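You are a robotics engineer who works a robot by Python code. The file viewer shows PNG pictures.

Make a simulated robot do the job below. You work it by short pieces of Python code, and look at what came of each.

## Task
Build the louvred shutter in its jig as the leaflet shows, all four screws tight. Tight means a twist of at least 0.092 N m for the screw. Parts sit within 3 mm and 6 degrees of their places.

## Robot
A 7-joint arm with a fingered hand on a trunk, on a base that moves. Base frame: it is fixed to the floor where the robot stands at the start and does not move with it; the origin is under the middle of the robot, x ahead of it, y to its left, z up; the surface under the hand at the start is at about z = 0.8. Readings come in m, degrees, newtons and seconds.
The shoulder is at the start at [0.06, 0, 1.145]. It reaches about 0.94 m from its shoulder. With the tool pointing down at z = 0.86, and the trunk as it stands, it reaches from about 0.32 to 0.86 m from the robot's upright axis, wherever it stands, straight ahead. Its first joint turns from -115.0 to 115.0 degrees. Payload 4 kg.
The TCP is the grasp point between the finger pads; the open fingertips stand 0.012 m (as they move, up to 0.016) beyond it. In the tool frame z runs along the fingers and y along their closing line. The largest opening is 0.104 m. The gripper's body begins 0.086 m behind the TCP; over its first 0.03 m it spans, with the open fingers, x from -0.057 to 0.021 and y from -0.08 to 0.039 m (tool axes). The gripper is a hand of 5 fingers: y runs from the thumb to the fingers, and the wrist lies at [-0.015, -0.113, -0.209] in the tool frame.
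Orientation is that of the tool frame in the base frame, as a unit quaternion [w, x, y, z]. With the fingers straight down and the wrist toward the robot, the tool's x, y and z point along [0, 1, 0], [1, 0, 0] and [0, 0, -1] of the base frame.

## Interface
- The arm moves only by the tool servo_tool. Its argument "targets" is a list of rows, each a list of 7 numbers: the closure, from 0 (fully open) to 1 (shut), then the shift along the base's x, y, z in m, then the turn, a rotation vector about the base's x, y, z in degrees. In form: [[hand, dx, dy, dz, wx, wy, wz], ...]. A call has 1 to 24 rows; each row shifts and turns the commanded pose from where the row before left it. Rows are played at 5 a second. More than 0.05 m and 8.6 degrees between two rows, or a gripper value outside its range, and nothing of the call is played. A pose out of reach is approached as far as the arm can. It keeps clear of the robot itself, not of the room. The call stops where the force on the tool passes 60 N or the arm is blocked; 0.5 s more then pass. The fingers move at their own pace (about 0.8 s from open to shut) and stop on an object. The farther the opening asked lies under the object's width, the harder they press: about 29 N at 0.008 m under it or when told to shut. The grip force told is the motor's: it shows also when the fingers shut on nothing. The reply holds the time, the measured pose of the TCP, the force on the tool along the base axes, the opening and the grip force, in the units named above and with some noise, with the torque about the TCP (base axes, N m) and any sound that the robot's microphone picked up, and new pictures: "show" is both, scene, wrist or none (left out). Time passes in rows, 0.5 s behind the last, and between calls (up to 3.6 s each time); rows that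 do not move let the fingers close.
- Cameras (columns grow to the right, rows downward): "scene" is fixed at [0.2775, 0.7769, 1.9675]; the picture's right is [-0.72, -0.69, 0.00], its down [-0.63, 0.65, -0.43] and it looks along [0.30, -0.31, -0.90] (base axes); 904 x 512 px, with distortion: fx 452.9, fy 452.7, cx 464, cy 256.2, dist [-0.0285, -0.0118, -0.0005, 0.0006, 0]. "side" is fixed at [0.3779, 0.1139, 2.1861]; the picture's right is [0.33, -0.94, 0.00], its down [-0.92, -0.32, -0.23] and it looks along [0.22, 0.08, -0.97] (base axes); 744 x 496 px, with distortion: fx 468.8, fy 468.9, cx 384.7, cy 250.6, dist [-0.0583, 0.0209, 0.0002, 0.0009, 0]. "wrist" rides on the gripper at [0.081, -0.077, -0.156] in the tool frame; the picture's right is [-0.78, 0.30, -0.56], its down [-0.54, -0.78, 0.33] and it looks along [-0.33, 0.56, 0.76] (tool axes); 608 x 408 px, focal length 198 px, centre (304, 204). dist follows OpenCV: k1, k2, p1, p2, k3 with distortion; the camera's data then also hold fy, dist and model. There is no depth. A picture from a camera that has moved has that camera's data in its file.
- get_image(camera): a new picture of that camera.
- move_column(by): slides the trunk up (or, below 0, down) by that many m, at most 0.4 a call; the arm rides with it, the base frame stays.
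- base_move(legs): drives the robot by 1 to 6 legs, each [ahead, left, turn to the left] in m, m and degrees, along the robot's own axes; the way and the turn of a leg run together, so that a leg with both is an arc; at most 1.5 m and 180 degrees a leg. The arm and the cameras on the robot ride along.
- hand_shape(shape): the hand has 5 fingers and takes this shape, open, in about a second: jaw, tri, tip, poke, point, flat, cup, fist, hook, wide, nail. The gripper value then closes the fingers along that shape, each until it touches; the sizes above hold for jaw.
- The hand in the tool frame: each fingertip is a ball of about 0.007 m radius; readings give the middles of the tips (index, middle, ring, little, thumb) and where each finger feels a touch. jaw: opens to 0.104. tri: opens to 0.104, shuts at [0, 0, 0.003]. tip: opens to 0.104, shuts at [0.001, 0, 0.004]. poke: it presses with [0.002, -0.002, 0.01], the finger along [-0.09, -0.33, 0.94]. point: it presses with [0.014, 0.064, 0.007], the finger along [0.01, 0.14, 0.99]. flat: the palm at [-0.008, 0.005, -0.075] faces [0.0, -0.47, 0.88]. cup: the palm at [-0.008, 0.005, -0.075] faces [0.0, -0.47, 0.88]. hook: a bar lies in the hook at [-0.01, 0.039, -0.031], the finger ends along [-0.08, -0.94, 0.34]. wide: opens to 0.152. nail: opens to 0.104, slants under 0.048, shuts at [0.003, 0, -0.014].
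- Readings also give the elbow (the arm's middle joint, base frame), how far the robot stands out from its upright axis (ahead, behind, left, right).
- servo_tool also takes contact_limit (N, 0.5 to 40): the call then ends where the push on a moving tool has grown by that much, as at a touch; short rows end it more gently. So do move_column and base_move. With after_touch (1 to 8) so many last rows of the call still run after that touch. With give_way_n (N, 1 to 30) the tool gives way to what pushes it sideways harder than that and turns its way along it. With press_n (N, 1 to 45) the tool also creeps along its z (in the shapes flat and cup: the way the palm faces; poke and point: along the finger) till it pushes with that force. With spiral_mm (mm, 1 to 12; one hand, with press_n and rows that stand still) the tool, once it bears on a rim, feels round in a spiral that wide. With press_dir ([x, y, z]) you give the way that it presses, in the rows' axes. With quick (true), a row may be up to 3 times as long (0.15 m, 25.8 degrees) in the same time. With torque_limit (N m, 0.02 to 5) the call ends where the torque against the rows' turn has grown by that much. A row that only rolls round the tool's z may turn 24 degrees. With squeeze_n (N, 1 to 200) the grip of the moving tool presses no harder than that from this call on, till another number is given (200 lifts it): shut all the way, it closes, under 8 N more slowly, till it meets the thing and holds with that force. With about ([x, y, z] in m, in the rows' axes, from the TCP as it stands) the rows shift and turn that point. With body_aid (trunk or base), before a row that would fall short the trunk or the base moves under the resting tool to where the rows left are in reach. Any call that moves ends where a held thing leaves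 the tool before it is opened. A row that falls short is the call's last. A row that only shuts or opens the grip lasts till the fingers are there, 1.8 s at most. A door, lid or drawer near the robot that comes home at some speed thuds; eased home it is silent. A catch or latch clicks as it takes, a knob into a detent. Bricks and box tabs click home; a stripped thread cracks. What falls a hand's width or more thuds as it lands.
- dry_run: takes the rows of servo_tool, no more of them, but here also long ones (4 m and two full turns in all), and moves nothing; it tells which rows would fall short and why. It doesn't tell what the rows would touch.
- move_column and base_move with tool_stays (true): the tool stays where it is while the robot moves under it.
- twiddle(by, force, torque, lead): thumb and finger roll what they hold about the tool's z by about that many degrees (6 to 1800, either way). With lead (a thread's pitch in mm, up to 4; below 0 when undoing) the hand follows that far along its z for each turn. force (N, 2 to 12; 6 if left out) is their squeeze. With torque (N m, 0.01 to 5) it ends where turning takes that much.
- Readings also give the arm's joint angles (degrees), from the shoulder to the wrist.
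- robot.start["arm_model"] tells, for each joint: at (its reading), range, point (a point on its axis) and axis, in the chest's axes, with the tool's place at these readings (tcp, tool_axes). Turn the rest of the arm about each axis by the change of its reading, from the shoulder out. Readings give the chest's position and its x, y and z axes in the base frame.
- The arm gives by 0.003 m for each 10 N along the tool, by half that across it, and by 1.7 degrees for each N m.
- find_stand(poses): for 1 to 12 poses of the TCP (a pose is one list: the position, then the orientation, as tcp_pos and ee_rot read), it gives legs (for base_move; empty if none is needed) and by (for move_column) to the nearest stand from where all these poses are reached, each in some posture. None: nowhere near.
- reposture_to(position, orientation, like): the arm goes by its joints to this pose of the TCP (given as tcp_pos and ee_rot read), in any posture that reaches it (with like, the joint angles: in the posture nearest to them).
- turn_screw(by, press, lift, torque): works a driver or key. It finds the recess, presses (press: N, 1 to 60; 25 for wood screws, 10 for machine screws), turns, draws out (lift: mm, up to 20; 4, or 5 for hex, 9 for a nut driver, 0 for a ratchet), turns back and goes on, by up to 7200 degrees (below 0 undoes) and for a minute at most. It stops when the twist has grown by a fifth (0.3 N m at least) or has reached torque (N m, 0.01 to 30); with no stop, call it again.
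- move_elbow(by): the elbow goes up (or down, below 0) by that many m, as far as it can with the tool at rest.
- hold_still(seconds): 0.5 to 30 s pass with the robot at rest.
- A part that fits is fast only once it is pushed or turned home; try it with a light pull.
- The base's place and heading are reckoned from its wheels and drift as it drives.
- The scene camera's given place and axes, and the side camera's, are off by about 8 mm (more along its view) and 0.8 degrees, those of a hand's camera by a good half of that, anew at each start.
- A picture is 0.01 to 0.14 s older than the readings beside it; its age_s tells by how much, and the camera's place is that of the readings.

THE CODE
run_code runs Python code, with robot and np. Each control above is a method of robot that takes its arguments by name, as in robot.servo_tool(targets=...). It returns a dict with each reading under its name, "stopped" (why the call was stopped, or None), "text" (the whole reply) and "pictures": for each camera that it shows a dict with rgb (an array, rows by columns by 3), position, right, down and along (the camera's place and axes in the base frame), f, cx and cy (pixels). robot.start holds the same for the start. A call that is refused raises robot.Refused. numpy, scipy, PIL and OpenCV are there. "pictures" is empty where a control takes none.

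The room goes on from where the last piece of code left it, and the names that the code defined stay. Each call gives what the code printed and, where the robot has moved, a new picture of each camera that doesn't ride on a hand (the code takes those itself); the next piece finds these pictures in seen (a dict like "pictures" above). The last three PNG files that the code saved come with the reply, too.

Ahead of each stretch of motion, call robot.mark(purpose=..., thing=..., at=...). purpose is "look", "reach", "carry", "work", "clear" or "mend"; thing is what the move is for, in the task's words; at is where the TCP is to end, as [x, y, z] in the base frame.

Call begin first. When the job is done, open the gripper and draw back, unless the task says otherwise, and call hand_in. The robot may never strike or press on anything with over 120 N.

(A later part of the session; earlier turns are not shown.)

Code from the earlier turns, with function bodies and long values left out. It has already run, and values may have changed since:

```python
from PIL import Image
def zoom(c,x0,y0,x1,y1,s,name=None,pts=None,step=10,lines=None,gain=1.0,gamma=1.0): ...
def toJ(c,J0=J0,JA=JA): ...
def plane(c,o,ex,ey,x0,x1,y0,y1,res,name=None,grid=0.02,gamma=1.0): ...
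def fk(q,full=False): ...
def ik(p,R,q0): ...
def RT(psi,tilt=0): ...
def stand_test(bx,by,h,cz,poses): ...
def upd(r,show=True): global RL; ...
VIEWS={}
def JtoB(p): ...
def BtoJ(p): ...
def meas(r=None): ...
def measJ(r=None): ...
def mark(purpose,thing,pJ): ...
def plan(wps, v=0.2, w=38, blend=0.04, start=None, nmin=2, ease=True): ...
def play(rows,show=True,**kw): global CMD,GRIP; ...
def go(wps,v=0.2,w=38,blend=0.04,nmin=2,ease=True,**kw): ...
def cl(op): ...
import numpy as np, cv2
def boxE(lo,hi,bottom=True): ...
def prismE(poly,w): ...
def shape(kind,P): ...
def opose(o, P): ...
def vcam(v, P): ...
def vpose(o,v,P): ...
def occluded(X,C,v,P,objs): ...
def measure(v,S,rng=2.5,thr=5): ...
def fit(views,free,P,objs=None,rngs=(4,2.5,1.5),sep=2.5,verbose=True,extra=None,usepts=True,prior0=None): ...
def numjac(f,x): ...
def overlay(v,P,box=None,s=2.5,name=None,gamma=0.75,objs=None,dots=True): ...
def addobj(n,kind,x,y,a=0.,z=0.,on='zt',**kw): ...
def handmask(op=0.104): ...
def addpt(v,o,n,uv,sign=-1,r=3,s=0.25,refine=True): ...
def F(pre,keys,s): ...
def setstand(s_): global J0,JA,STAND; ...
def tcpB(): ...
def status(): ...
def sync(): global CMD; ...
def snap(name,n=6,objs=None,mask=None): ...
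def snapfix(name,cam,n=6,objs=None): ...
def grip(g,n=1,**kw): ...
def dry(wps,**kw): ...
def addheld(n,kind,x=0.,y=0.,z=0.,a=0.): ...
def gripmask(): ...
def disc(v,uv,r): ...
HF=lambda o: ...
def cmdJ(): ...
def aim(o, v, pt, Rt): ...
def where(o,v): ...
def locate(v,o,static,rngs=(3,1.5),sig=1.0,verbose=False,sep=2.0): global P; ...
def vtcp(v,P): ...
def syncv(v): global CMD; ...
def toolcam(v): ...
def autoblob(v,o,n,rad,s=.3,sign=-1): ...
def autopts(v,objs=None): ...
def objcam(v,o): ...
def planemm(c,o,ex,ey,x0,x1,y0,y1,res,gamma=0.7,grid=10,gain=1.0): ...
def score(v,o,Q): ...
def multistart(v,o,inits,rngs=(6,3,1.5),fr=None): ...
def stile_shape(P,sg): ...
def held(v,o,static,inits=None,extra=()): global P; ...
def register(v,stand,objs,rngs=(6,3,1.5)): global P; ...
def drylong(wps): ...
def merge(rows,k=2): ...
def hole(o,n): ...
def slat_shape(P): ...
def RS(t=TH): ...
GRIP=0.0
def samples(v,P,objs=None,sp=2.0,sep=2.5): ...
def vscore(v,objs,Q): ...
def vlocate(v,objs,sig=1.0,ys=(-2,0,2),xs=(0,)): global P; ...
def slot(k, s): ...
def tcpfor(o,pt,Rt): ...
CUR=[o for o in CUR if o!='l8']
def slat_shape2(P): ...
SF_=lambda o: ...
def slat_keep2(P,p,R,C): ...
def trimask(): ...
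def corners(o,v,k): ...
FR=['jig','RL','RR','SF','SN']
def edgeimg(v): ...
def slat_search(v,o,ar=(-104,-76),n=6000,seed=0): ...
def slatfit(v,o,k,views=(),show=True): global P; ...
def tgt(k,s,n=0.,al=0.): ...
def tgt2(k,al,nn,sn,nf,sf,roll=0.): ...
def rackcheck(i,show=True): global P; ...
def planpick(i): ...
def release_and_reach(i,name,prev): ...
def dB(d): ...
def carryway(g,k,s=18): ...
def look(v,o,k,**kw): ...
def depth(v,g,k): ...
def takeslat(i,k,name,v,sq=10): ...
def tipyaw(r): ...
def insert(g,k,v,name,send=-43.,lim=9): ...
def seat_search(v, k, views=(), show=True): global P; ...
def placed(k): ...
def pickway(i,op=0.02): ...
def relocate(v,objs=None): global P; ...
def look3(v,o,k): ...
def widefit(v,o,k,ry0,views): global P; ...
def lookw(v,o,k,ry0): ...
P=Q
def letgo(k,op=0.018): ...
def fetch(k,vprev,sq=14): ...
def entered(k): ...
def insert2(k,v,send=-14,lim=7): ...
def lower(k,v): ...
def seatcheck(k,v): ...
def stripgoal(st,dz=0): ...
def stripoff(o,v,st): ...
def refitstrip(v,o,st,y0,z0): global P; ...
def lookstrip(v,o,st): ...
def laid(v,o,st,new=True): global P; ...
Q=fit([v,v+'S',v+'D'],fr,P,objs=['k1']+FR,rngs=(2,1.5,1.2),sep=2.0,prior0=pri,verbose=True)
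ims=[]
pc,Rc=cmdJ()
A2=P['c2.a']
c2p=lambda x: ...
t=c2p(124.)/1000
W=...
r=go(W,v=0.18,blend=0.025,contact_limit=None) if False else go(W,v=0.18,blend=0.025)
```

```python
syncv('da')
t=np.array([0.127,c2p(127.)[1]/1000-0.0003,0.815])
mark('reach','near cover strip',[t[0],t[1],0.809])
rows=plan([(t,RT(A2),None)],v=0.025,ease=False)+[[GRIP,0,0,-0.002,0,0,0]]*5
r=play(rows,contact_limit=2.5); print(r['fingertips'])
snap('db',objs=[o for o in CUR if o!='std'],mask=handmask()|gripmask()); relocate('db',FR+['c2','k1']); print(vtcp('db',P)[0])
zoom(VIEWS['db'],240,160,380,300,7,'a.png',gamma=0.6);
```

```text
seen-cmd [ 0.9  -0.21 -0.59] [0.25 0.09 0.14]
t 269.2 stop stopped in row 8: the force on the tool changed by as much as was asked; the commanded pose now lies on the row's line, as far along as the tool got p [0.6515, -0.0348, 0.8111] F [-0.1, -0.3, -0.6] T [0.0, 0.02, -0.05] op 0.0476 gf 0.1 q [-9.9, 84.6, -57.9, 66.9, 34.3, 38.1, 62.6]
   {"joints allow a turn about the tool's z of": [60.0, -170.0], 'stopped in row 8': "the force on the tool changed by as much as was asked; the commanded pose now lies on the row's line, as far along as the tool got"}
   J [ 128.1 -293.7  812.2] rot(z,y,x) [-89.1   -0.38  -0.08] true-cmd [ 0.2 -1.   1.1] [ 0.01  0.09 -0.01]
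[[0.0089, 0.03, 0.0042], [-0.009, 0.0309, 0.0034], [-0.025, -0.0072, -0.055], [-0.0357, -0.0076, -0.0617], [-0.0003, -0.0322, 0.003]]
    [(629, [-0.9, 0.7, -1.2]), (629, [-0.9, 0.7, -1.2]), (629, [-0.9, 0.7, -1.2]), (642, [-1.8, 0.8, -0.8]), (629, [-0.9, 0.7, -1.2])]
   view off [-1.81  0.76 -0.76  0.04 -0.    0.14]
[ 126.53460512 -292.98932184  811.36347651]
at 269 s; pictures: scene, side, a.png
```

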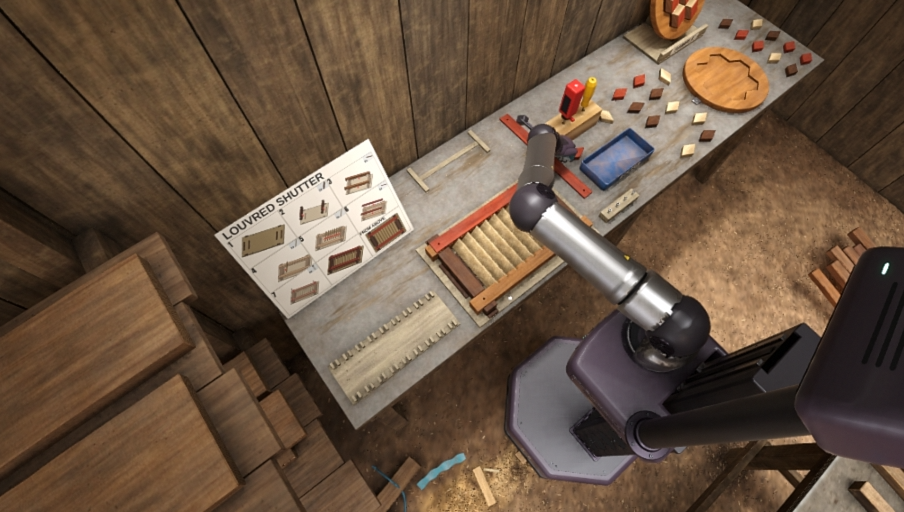

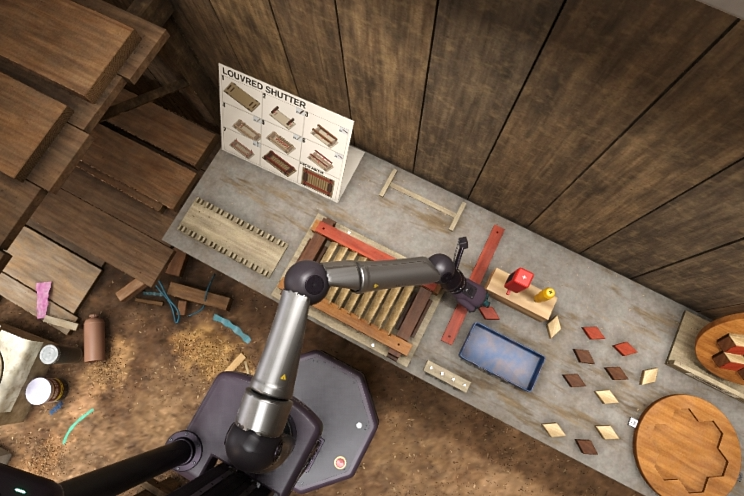

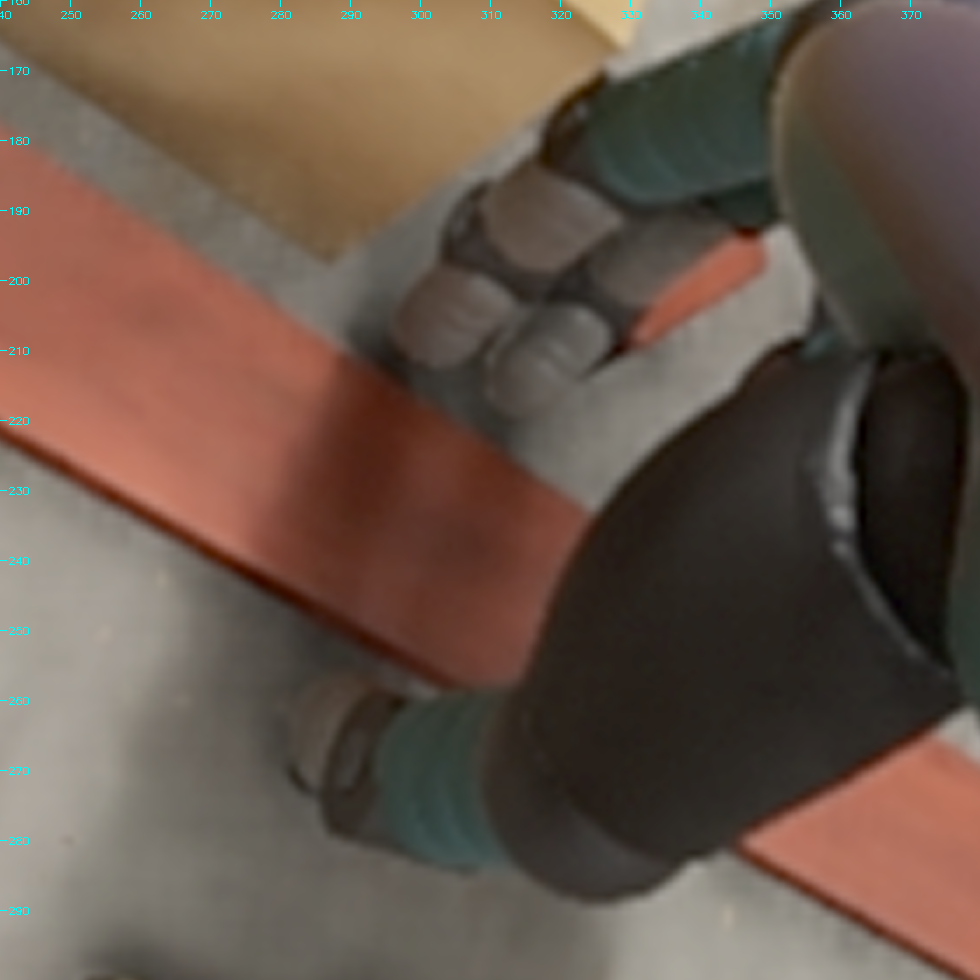

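```python
mark('reach','near cover strip',cmdJ()[0])
g0_=GRIP
r=play([[g0_,0,0,0,0,0,0]]*2+[[1.0,0,0,0,0,0,0]]*2,press_n=4,squeeze_n=16); print(r['text'])
snap('dc',objs=[o for o in CUR if o!='std'],mask=gripmask()); relocate('dc',FR+['k1']); print(vtcp('dc',P)[0])
Q=fit(['dc'],{'c2.x':2,'c2.y':2,'c2.a':1},P,objs=['c2'],rngs=(4,2.5,1.5),sep=2.0,verbose=True)
zoom(VIEWS['dc'],240,160,380,300,7,'a.png',gamma=0.6);
```

```text
t 270.8 stop None p [0.6515, -0.036, 0.8121] F [-0.8, -0.9, 3.3] T [-0.03, -0.01, -0.01] op 0.0292 gf 3.1 q [-10.0, 84.9, -58.2, 66.8, 34.1, 38.2, 62.9]
   {'mean force': [0.05, 0.03, 4.03], 'touch': [[0.0079, 0.0196, 0.0111], [-0.0109, 0.012, 0.007], None, None, [0.0008, -0.0257, 0.0051]], "joints allow a turn about the tool's z of": [60.0, -170.0]}
   J [ 128.3 -295.4  812.4] rot(z,y,x) [-89.03  -0.18  -0.46] true-cmd [ 0.2 -1.6  0.3] [0.08 0.2  0.05]
time: 270.8
tcp_pos: [0.6515, -0.036, 0.8121]
ee_rot: [0.005, 0.998, -0.055, 0.003]
ft_force: [-0.8, -0.9, 3.3]
mean force: [0.05, 0.03, 4.03]
torque: [-0.03, -0.01, -0.01]
opening: 0.0292
grasp_force: 3.1
shape: tri
fingertips: [[0.0091, 0.0179, 0.0054], [-0.0083, 0.0175, 0.004], [-0.025, -0.0072, -0.055], [-0.0357, -0.0076, -0.0617], [-0.0006, -0.0299, 0.0028]]
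touch: [[0.0079, 0.0196, 0.0111], [-0.0109, 0.012, 0.007], -, -, [0.0008, -0.0257, 0.0051]]
joint angles: [-10.0, 84.9, -58.2, 66.8, 34.1, 38.2, 62.9]
elbow: [0.4801, 0.3461, 1.1769]
joints allow a turn about the tool's z of: [60.0, -170.0]
trunk travel left (down, up): [-0.727, 0.263]
robot x, y, heading: [0.0746, 0.3339, -7.2]
stands out: [0.661, 0.276, 0.276, 0.352]
chest position: [0.0756, 0.3365, 1.1465]
chest axes: [[0.9919, -0.1271, -0.0019], [0.1271, 0.9919, -0.0003], [0.0019, 0.0001, 1.0]]
    [(147, [-1.4, 1.4, -1.1]), (147, [-1.4, 1.4, -1.1]), (131, [-1.6, 0.8, -1.4]), (148, [-1.4, 1.4, -1.2]), (146, [-1.3, 1.3, -1.0])]
   view off [-1.4   1.37 -1.16  0.    0.07  0.01]
[ 126.72219207 -294.07509501  811.3124621 ]
{'dc': (287, 0.71)}
c2.x=166.22(0.16)  c2.y=-289.81(0.15)  c2.a=-89.83(0.06)
at 271 s; pictures: scene, side, a.png
```

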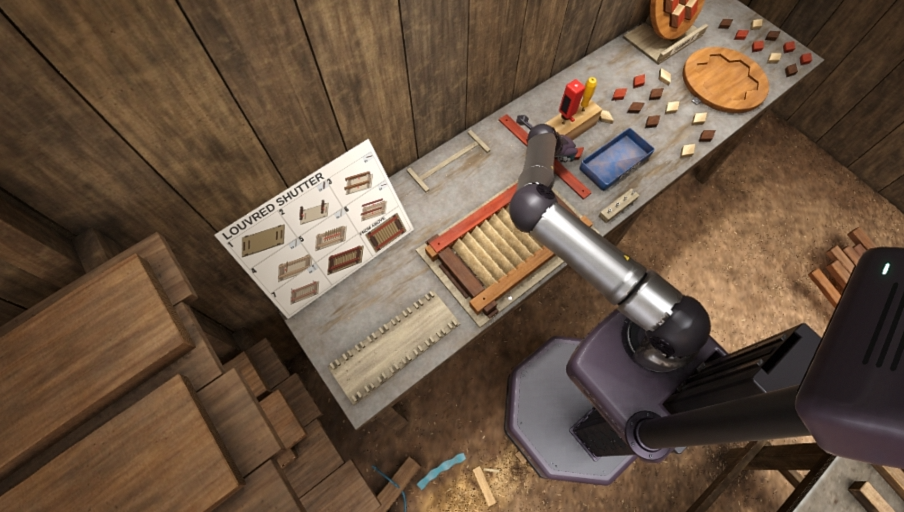

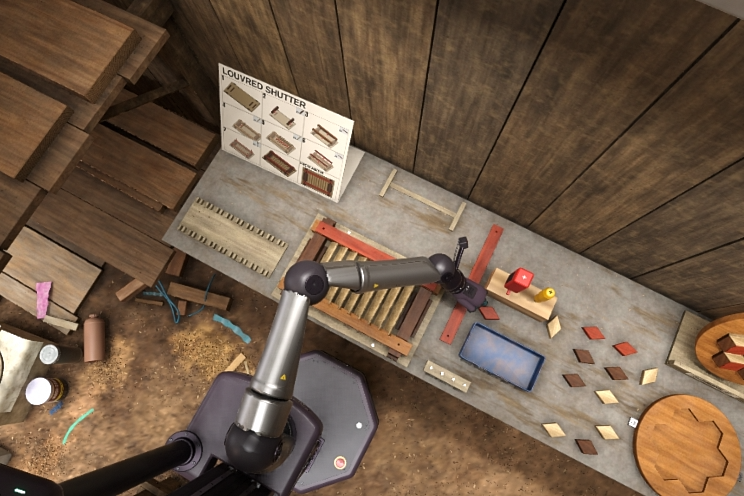

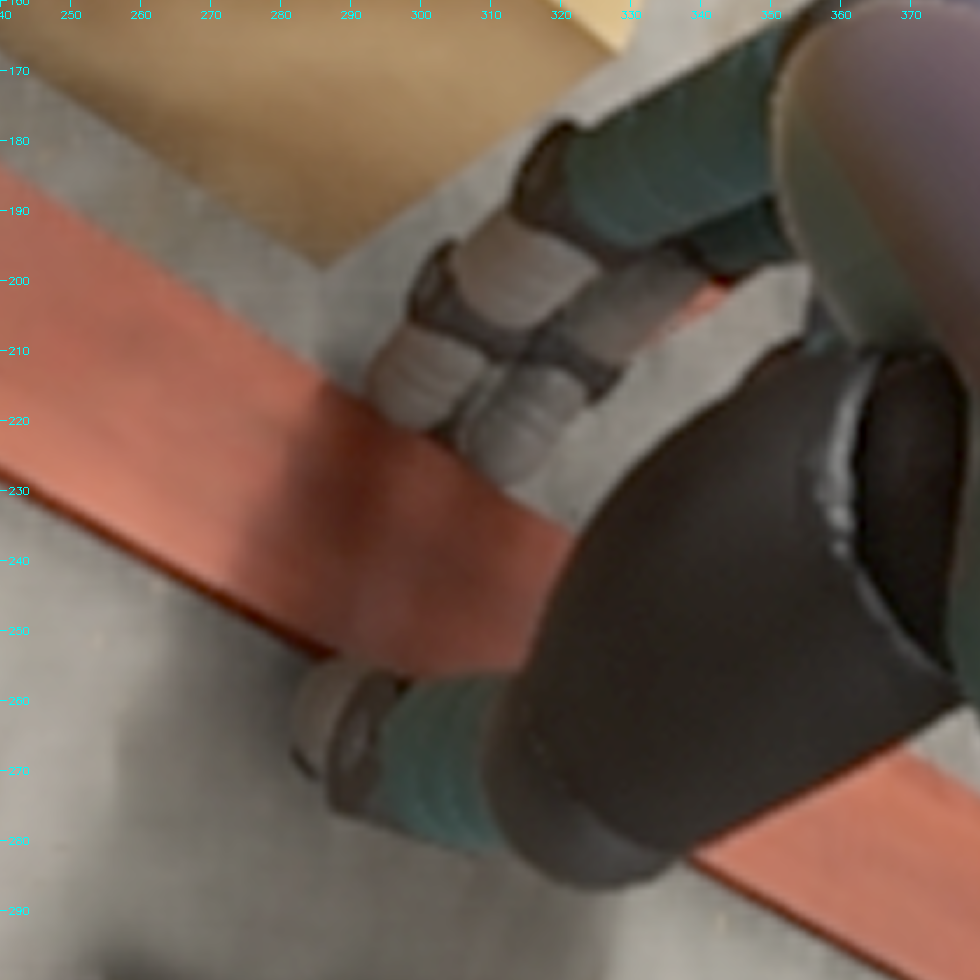

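```python
r=play([[1.0,0,0,0,0,0,0]]*2,press_n=4); print(r['fingertips'])
if r['grasp_force']>8:
    pc,Rc=cmdJ()
    mark('carry','near cover strip',pc+[0,0,0.007])
    r=play([[1.0,0,0,0.003,0,0,0],[1.0,0,0,0.004,0,0,0]]); print(r['fingertips'])
snap('dd',objs=[o for o in CUR if o!='std'],mask=gripmask()); relocate('dd',FR+['k1']); print(vtcp('dd',P)[0])
Image.fromarray(cv2.resize(VIEWS['dd']['rgb'].astype(np.uint8),None,fx=2,fy=2,interpolation=cv2.INTER_CUBIC)).save('a.png')
```

```text
t 271.8 stop None p [0.6504, -0.0367, 0.8119] F [0.5, -1.0, 4.3] T [0.06, -0.02, 0.01] op 0.0258 gf 16.2 q [-10.1, 84.9, -58.1, 66.8, 34.1, 38.3, 62.8]
   {'mean force': [0.37, -0.42, 3.69], 'touch': [[0.0094, 0.0133, 0.0066], [-0.0091, 0.0118, 0.0037], None, None, [-0.0001, -0.0234, 0.004]], "joints allow a turn about the tool's z of": [60.0, -170.0]}
   J [ 127.7 -294.3  812.3] rot(z,y,x) [-89.07  -0.24  -0.43] true-cmd [0.7 0.4 0.4] [0.12 0.14 0.01]
[[0.0081, 0.017, 0.0045], [-0.0088, 0.0164, 0.0044], [-0.0254, -0.0073, -0.0614], [-0.0357, -0.0069, -0.0679], [0.0003, -0.0281, 0.0026]]
t 272.8 stop None p [0.6506, -0.0338, 0.8169] F [0.2, -1.0, 1.2] T [0.04, -0.04, -0.11] op 0.0218 gf 15.8 q [-10.2, 84.2, -58.2, 67.2, 34.0, 38.6, 62.6]
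   {'touch': [[0.0089, 0.0096, 0.0049], [-0.0092, 0.009, 0.0031], None, None, [-0.0042, -0.0249, 0.0096]], "joints allow a turn about the tool's z of": [60.0, -170.0]}
   J [ 128.2 -293.3  816.7] rot(z,y,x) [-89.12  -0.23  -0.29] true-cmd [ 1.1  1.3 -2.2] [ 0.26  0.16 -0.04]
[[0.0089, 0.0126, 0.0034], [-0.0088, 0.0135, 0.0039], [-0.0258, -0.006, -0.0653], [-0.037, -0.0053, -0.0706], [-0.0005, -0.0242, 0.0015]]
    [(151, [-1.4, 0.4, -0.5]), (142, [-1.3, 0.5, -0.4]), (150, [-1.3, 0.3, -0.4]), (151, [-1.4, 0.4, -0.6]), (136, [1.3, 0.3, 0.0])]
   view off [-1.45  0.39 -0.57 -0.01  0.12  0.02]
[ 126.44991524 -292.99747885  816.28275333]
at 273 s; pictures: scene, side, a.png
```

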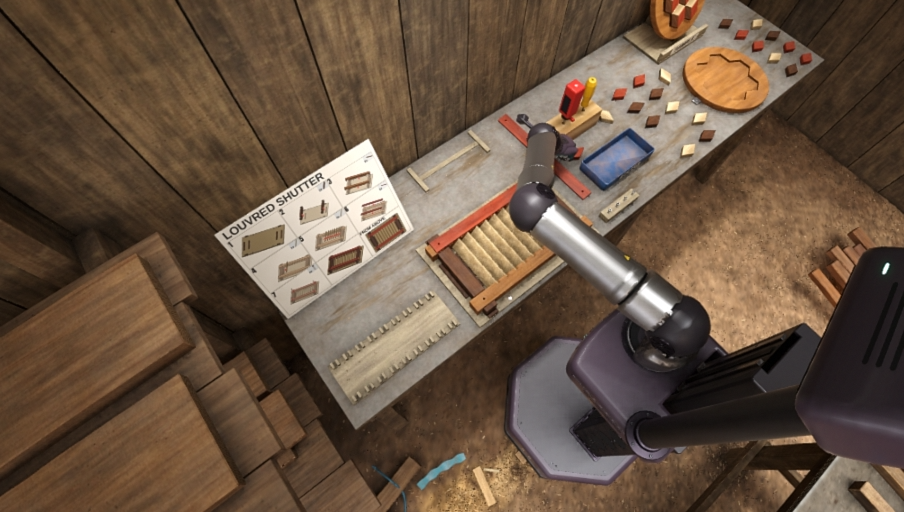

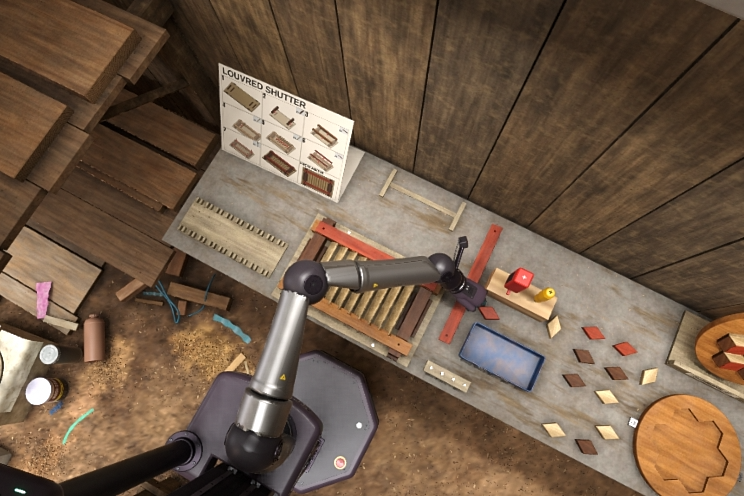

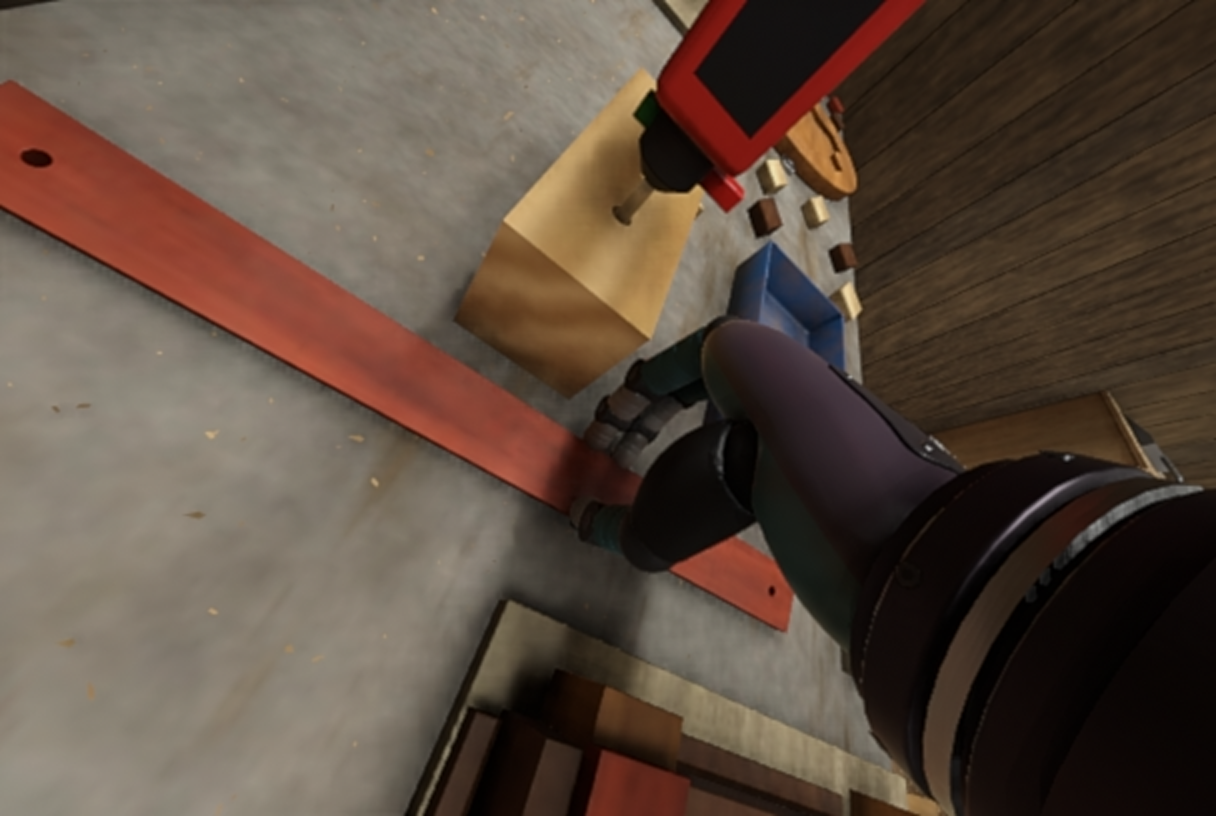

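```python
pc,Rc=cmdJ()
t=pc+[-0.046,0.004,-0.003]
mark('mend','near cover strip',t)
r=go([(t,Rc,None)],v=0.04,contact_limit=6); print(r['fingertips'])
r=play([[cl(0.04),0,0,0,0,0,0],[cl(0.05),0,0,0.002,0,0,0]]); print(r['fingertips'])
snap('de',objs=[o for o in CUR if o!='std'],mask=handmask()|gripmask()); relocate('de',FR+['k1']); print(vtcp('de',P)[0])
a=snapfix('_s','scene',n=6); b=snapfix('_d','side',n=6)
best=None
for y in(-286,-282,-278,-274):
  for da in(-2,0,2):
    Q=dict(P); Q.update({'c2.x':120,'c2.y':y,'c2.a':-89.5+da})
    Q=fit(['de','_s','_d'],{'c2.x':4,'c2.y':4,'c2.a':2},Q,objs=['c2'],rngs=(5,3,1.5),sep=2.0,verbose=False); sc=sum(vscore(w,['c2'],Q) for w in('de','_s','_d'))
    if best is None or sc>best[0]: best=(sc,Q)
P=best[1]; print(best[0],[round(P['c2.'+k],2) for k in 'xya'])
overlay('de',P,(0,0,608,408),2,'a.png',objs=['c2','jig','SF','k1'])
```

```text
t 275.5 stop stopped in row 8: the force on the tool changed by as much as was asked; the commanded pose now lies on the row's line, as far along as the tool got p [0.6086, -0.0263, 0.8159] F [-0.6, 0.2, 3.5] T [0.14, -0.03, -0.02] op 0.0204 gf 16.4 q [-12.6, 80.5, -55.7, 78.1, 34.6, 31.8, 58.6]
   {'touch': [[0.0089, 0.0081, 0.0046], [-0.0093, 0.0089, 0.0035], None, None, [-0.005, -0.0254, 0.0098]], "joints allow a turn about the tool's z of": [90.0, -190.0], 'stopped in row 8': "the force on the tool changed by as much as was asked; the commanded pose now lies on the row's line, as far along as the tool got"}
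   J [  84.2 -289.9  816.6] rot(z,y,x) [-89.2   -0.13  -0.14] true-cmd [-0.1 -0.3  0.7] [-0.04  0.11 -0.  ]
[[0.0089, 0.0126, 0.0034], [-0.0088, 0.0135, 0.0039], [-0.0245, -0.0039, -0.0659], [-0.037, -0.0053, -0.0706], [0.0005, -0.0233, 0.0026]]
t 277.9 stop None p [0.6108, -0.0271, 0.8158] F [-0.1, -0.4, -0.9] T [0.01, -0.01, -0.05] op 0.0503 gf 0.0 q [-12.7, 80.7, -55.8, 77.9, 34.5, 31.9, 58.9]
   {"joints allow a turn about the tool's z of": [90.0, -190.0]}
   J [  86.4 -290.5  816.5] rot(z,y,x) [-89.08   0.    -0.24] true-cmd [ 2.1 -0.9 -1.4] [-0.14  0.24  0.11]
[[0.0086, 0.0319, 0.0036], [-0.0084, 0.0324, 0.0038], [-0.0253, -0.0075, -0.0557], [-0.0363, -0.0075, -0.0624], [-0.0007, -0.033, 0.0031]]
    [(332, [-1.1, 1.7, -1.0]), (332, [-1.1, 1.7, -1.0]), (173, [-1.1, -1.0, -0.6]), (335, [-1.1, 1.7, -0.9]), (335, [-1.1, 1.7, -0.9])]
   view off [-1.12  1.67 -0.88  0.02  0.04 -0.05]
[  85.1261734  -288.73405172  815.69996976]
524.5292636866635 [123.33, -280.62, -87.73]
at 278 s; pictures: scene, side, a.png
```

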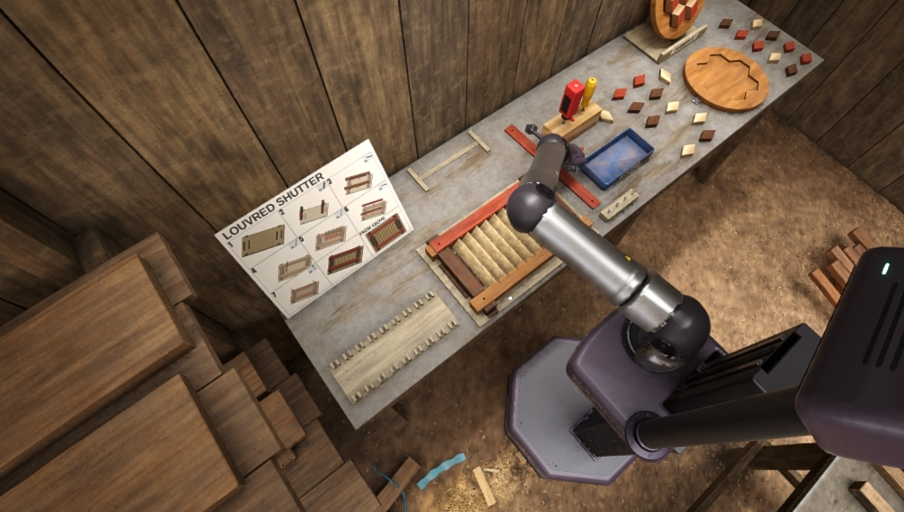

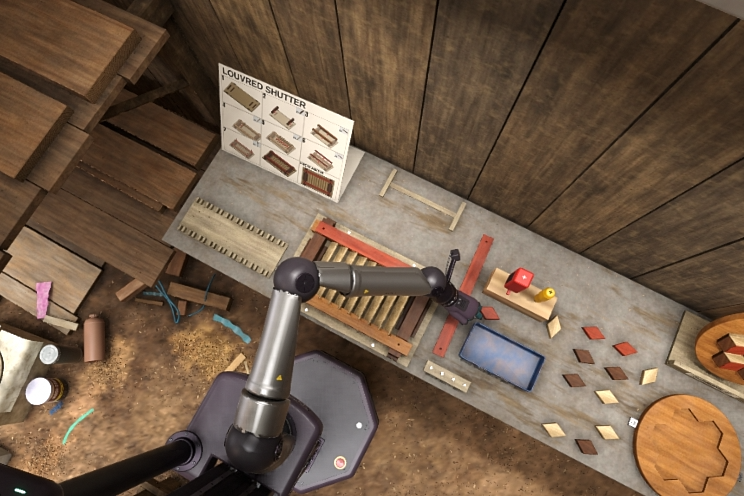

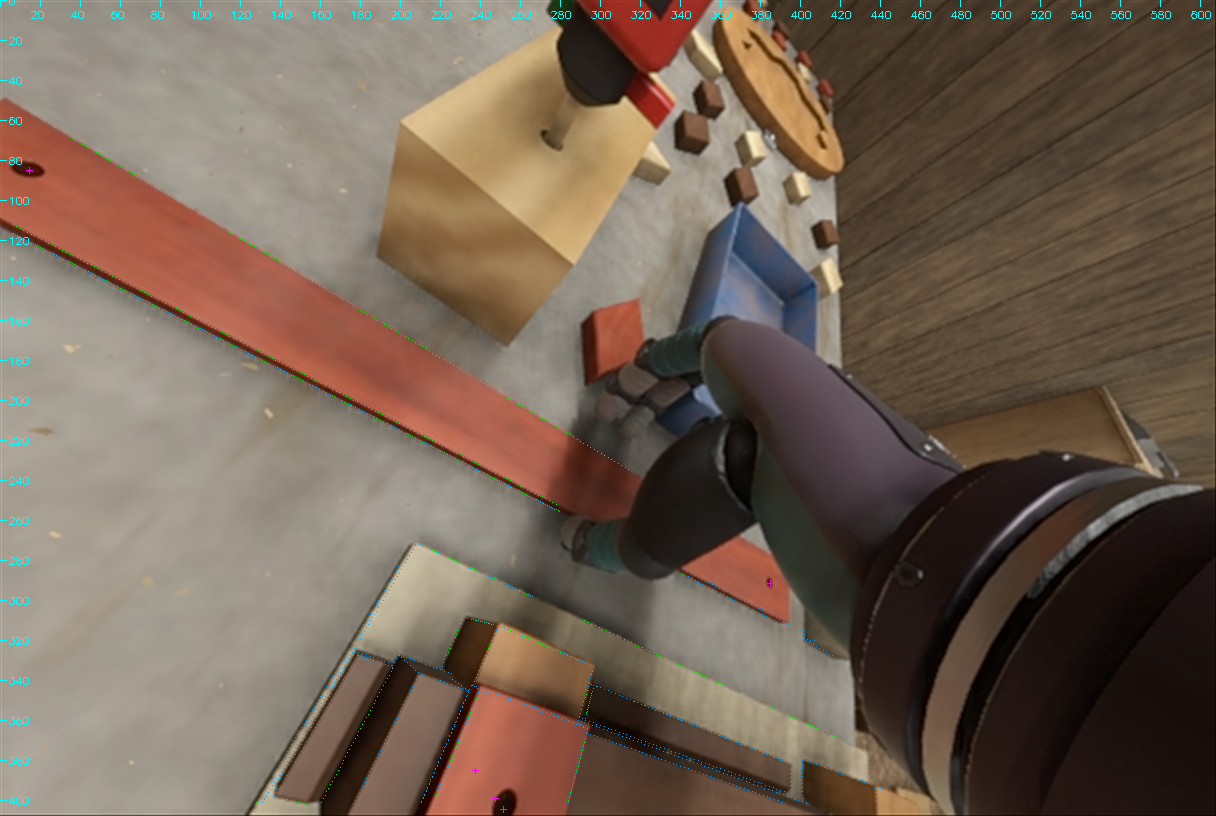

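```python
syncv('de'); A2=P['c2.a']
pc,Rc=cmdJ(); t=np.array([P['c2.x']-3.0,P['c2.y']-0.1,0])/1000
mark('reach','near cover strip',[t[0],t[1],0.81])
r=go([(pc+[0.002,0,0.02],Rc,None),(np.array([t[0]-0.002,t[1]-0.003,0.872]),RT(A2),None)],v=0.1,blend=0.01)
r=upd(robot.hand_shape(shape='nail')); GRIP=0.0; print(r['fingertips'])
rows=plan([(np.array([t[0],t[1],0.85]),RT(A2),cl(0.045)),(np.array([t[0],t[1],0.826]),RT(A2),None)],v=0.05)
rows[0][0]=0.35; rows[1][0]=cl(0.045); rows[2][0]=cl(0.045)
r=play(rows); print(r['fingertips'])
snap('df',objs=[o for o in CUR if o!='std'],mask=handmask()|gripmask()); relocate('df',FR+['k1','c2']); print(vtcp('df',P)[0])
Image.fromarray(cv2.resize(VIEWS['df']['rgb'].astype(np.uint8),None,fx=2,fy=2,interpolation=cv2.INTER_CUBIC)).save('a.png')
```

```text
seen-cmd [ 0.82  0.84 -2.2 ] [-0.13  0.29  0.06]
t 279.6 stop None p [0.6444, -0.0266, 0.8727] F [0.3, 0.0, -0.2] T [0.0, -0.02, 0.04] op 0.0503 gf 0.1 q [-12.8, 76.5, -58.7, 73.2, 31.6, 39.3, 58.6]
   {"joints allow a turn about the tool's z of": [70.0, -180.0]}
   J [ 120.  -286.6  872.8] rot(z,y,x) [-87.85  -0.09  -0.15] true-cmd [ 1.7 -2.9  0.8] [-0.15 -0.09 -0.12]
t 280.5 stop None p [0.6445, -0.0265, 0.8726] F [0.3, 0.7, -0.3] T [0.01, -0.03, 0.0] op 0.0917 gf 0.1 q [-12.8, 76.5, -58.7, 73.2, 31.6, 39.2, 58.6]
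[[0.0004, 0.0583, 0.0015], [-0.0092, -0.0029, -0.0454], [-0.0253, -0.0075, -0.0557], [-0.0363, -0.0075, -0.0624], [-0.0001, -0.0592, 0.0024]]
t 282.6 stop None p [0.6448, -0.0243, 0.8275] F [0.2, -0.6, -0.2] T [0.0, -0.01, -0.02] op 0.0448 gf 0.1 q [-11.9, 81.5, -56.9, 71.0, 32.5, 36.8, 61.4]
   {"joints allow a turn about the tool's z of": [70.0, -170.0]}
   J [ 121.2 -282.9  826. ] rot(z,y,x) [-87.88  -0.03   0.02] true-cmd [ 0.9 -2.1  0. ] [ 0.02 -0.03 -0.15]
[[0.0006, 0.03, -0.0128], [-0.0094, -0.004, -0.0474], [-0.0253, -0.0075, -0.0557], [-0.0359, -0.0079, -0.0612], [0.0013, -0.0301, -0.0157]]
    [(618, [-0.8, 1.1, -0.0]), (618, [-0.8, 1.1, -0.0]), (622, [-0.9, 1.1, -0.0]), (618, [-0.8, 1.1, -0.0]), (605, [-0.7, 1.3, 0.5])]
   view off [-0.86  1.08 -0.04 -0.02  0.16 -0.1 ]
[ 119.75647805 -281.69382948  826.23950055]
at 283 s; pictures: scene, side, a.png
```

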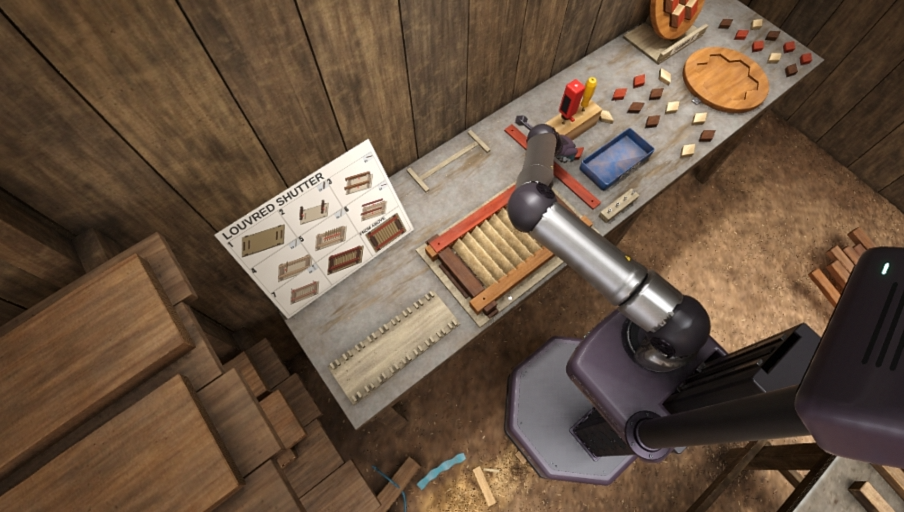

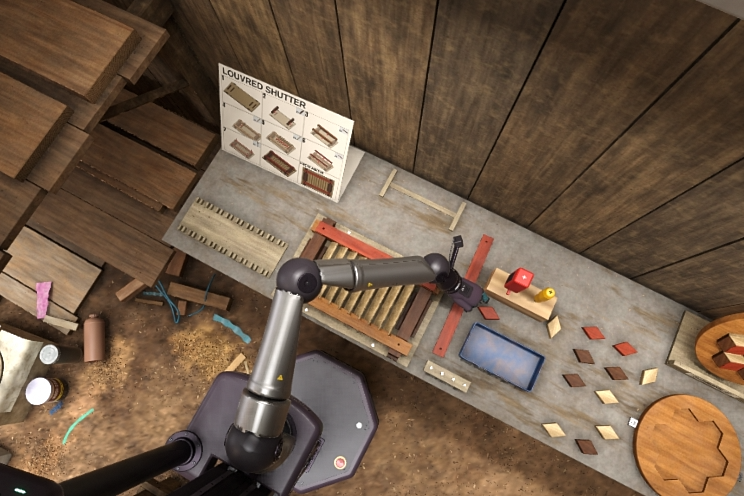

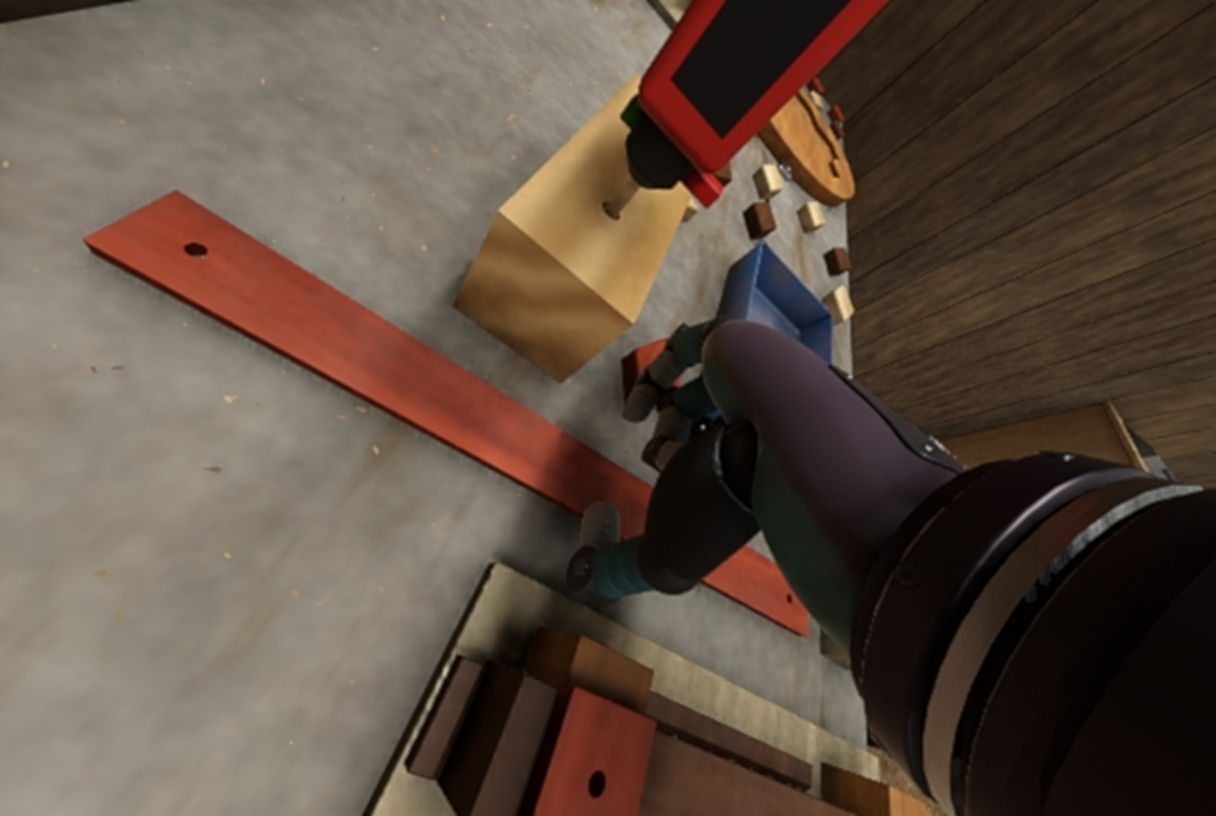

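```python
snap('df2',n=12,objs=CUR)
c=toolcam('df2')
im=planemm(c,np.array([1.,0,0]),np.array([0,1.,0]),np.array([0,0,-1.]),-90,80,-20,90,0.13,gamma=0.45,grid=10)
Image.fromarray(im).save('a.png')
print({k:round(v,1) for k,v in P.items() if k[0]=='j'})
```

```text
{'jw': 142.7, 'jl': 225.2, 'jsx': 132.3, 'jsy': 110.1}
at 283 s; pictures: a.png
```

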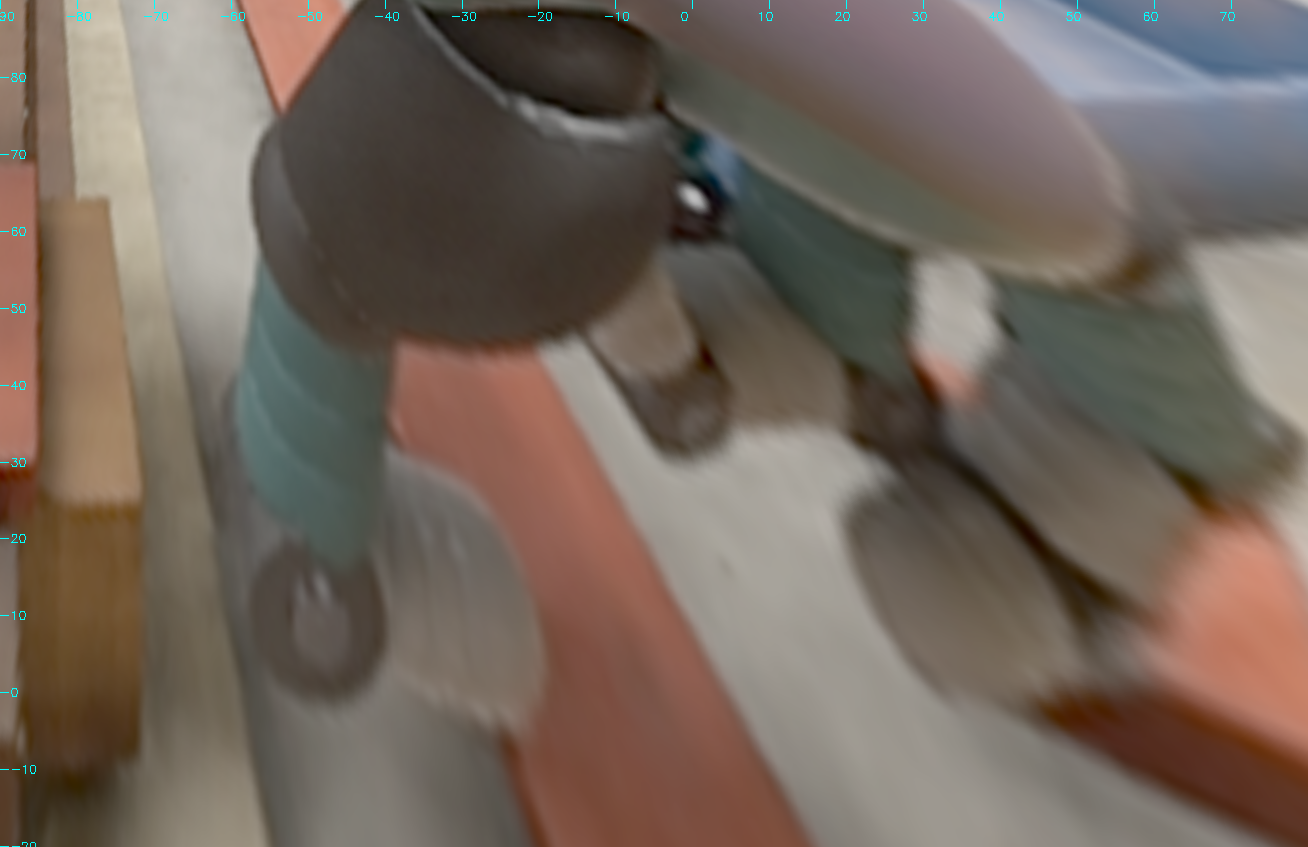

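```python
syncv('df')
t=np.array([0.1225,-0.2817,0.806])
mark('reach','near cover strip',[t[0],t[1],0.794])
r=go([(t,RT(A2),cl(0.0412))],v=0.04); print(r['fingertips'])
snap('dg',objs=[o for o in CUR if o!='std'],mask=handmask()|gripmask()); relocate('dg',FR+['k1','c2']); pt=vtcp('dg',P)[0]; print(pt)
zoom(VIEWS['dg'],240,160,380,320,6,'a.png',gamma=0.55);
```

```text
seen-cmd [-0.57 -0.97  0.24] [-0.01  0.13 -0.25]
t 283.9 stop None p [0.6481, -0.0236, 0.8052] F [-0.3, -0.1, -0.2] T [0.0, 0.03, 0.01] op 0.0422 gf 0.1 q [-11.2, 83.8, -55.9, 69.5, 33.0, 35.3, 62.3]
   {"joints allow a turn about the tool's z of": [60.0, -170.0]}
   J [ 125.3 -282.3  804. ] rot(z,y,x) [-87.36  -0.56  -0.04] true-cmd [ 2.8 -0.6 -2. ] [-0.04 -0.56  0.37]
[[0.0009, 0.0283, -0.0139], [-0.0094, -0.004, -0.0474], [-0.0253, -0.0075, -0.0557], [-0.0359, -0.0079, -0.0612], [0.0008, -0.029, -0.015]]
    [(459, [-0.2, 0.2, -1.2]), (181, [-0.3, 1.4, -1.8]), (483, [-0.3, -0.0, -1.4]), (617, [-2.0, 1.0, 0.9]), (530, [0.3, 1.1, 1.2])]
   view off [-1.99  0.96  0.94 -0.05  0.15 -0.13]
[ 122.69905889 -281.26231822  805.21781531]
at 284 s; pictures: scene, side, a.png
```

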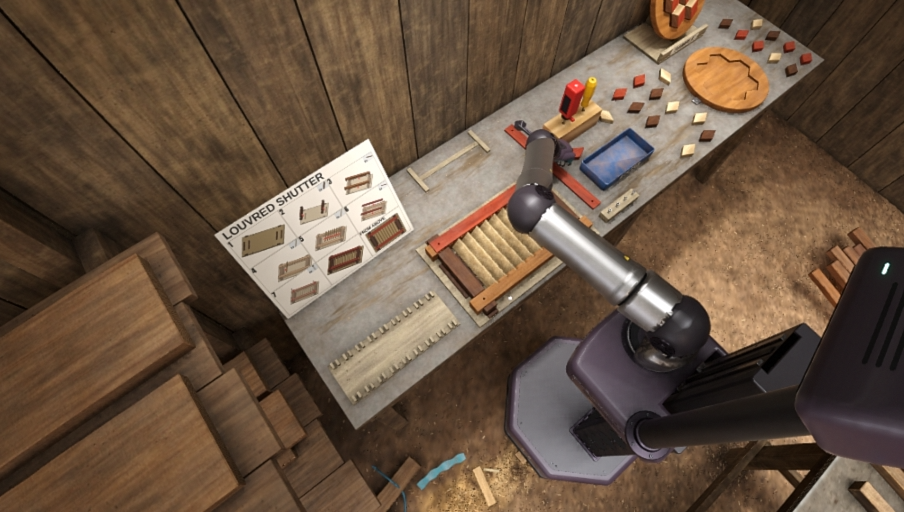

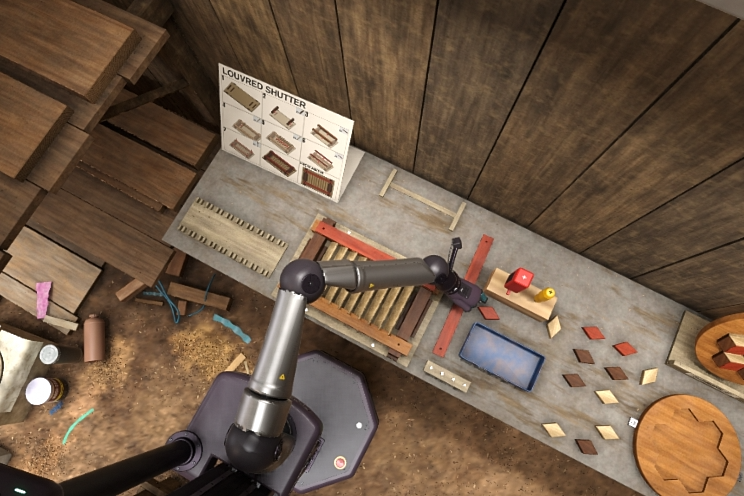

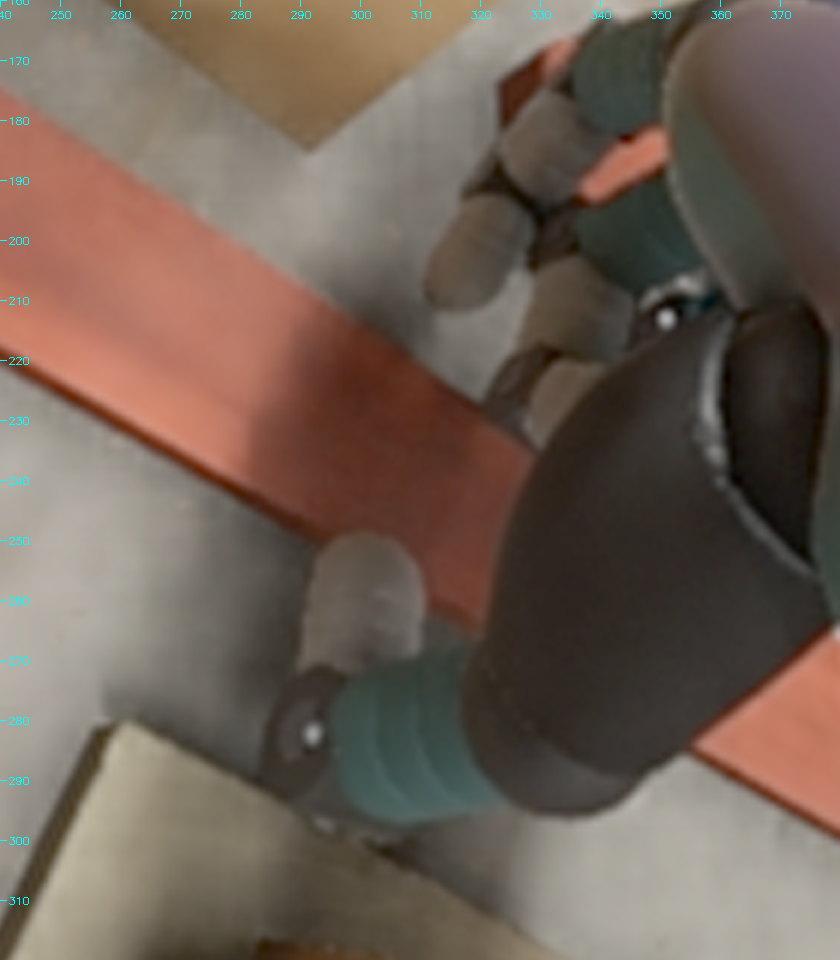

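```python
r=play([[GRIP]+dB([0,-0.0005,-0.003])+[0,0,0]]+[[GRIP,0,0,-0.0025,0,0,0]]*6,contact_limit=2.5); print(r['fingertips'])
r=play([[GRIP,0,0,0,0,0,0]]*3,press_n=3); print(r['fingertips'])
if r['tcp_pos'][2]<0.7975:
    r=play([[1.0,0,0,0,0,0,0]]*4,press_n=3,squeeze_n=6); print(r['fingertips'])
snap('dh',objs=[o for o in CUR if o!='std'],mask=handmask()|gripmask()); relocate('dh',FR+['k1']); pt=vtcp('dh',P)[0]; print(pt)
zoom(VIEWS['dh'],240,160,380,320,6,'a.png',gamma=0.55);
```

```text
t 285.7 stop stopped in row 6: the force on the tool changed by as much as was asked; the commanded pose now lies on the row's line, as far along as the tool got p [0.6492, -0.0253, 0.796] F [-0.6, -2.2, 0.2] T [0.07, -0.03, 0.03] op 0.0428 gf 0.0 q [-10.8, 84.9, -55.6, 68.8, 33.1, 34.8, 62.8]
   {'touch': [None, None, None, None, [-0.001, -0.0572, -0.0158]], "joints allow a turn about the tool's z of": [60.0, -170.0], 'stopped in row 6': "the force on the tool changed by as much as was asked; the commanded pose now lies on the row's line, as far along as the tool got"}
   J [ 123.9 -283.5  795.9] rot(z,y,x) [-87.44  -0.43  -0.04] true-cmd [-0.6  0.  -0.1] [0.15 0.05 0.03]
[[0.0009, 0.0283, -0.0139], [-0.0094, -0.004, -0.0474], [-0.0253, -0.0075, -0.0557], [-0.0359, -0.0079, -0.0612], [0.0012, -0.0281, -0.0157]]
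t 286.4 stop None p [0.6473, -0.0263, 0.7946] F [-0.3, -2.8, 4.6] T [0.25, -0.01, 0.07] op 0.0434 gf 0.0 q [-10.6, 84.9, -55.4, 68.6, 33.1, 34.8, 62.7]
   {'mean force': [-0.72, -3.33, 1.79], 'touch': [None, None, None, None, [-0.0011, -0.0585, -0.017]], "joints allow a turn about the tool's z of": [60.0, -170.0]}
   J [ 124.  -285.6  794.3] rot(z,y,x) [-87.43  -0.44   0.2 ] true-cmd [ 1.3 -0.9 -0.3] [0.04 0.   0.04]
[[0.0009, 0.0283, -0.0139], [-0.0094, -0.004, -0.0474], [-0.0253, -0.0075, -0.0557], [-0.0359, -0.0079, -0.0612], [0.0007, -0.0284, -0.0151]]
t 288.6 stop None p [0.6485, -0.025, 0.7923] F [-0.6, 0.1, 2.8] T [0.0, -0.02, -0.01] op 0.0303 gf 6.3 q [-10.9, 85.3, -55.6, 68.4, 33.0, 34.8, 63.3]
   {'mean force': [-1.51, 1.16, 4.07], 'touch': [[0.0027, 0.017, -0.0123], None, None, None, [0.0009, -0.0177, -0.0118]], "joints allow a turn about the tool's z of": [60.0, -170.0]}
   J [ 124.5 -282.5  793.6] rot(z,y,x) [-87.47  -0.44  -0.12] true-cmd [0.8 0.8 1.3] [-0.05  0.03  0.  ]
[[0.0016, 0.0219, -0.0146], [-0.0084, -0.0024, -0.0582], [-0.0255, -0.0055, -0.0641], [-0.0368, -0.0063, -0.0711], [0.0022, -0.0236, -0.015]]
    [(163, [-0.8, 1.6, -1.6]), (164, [-0.8, 1.6, -1.6]), (159, [-0.8, 1.2, -1.5]), (167, [-1.4, 1.6, 0.1]), (162, [-0.8, 1.6, -1.5])]
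   view off [-1.42  1.62  0.07 -0.   -0.01  0.03]
[ 123.15723844 -280.90200006  793.65189471]
at 289 s; pictures: scene, side, a.png
```

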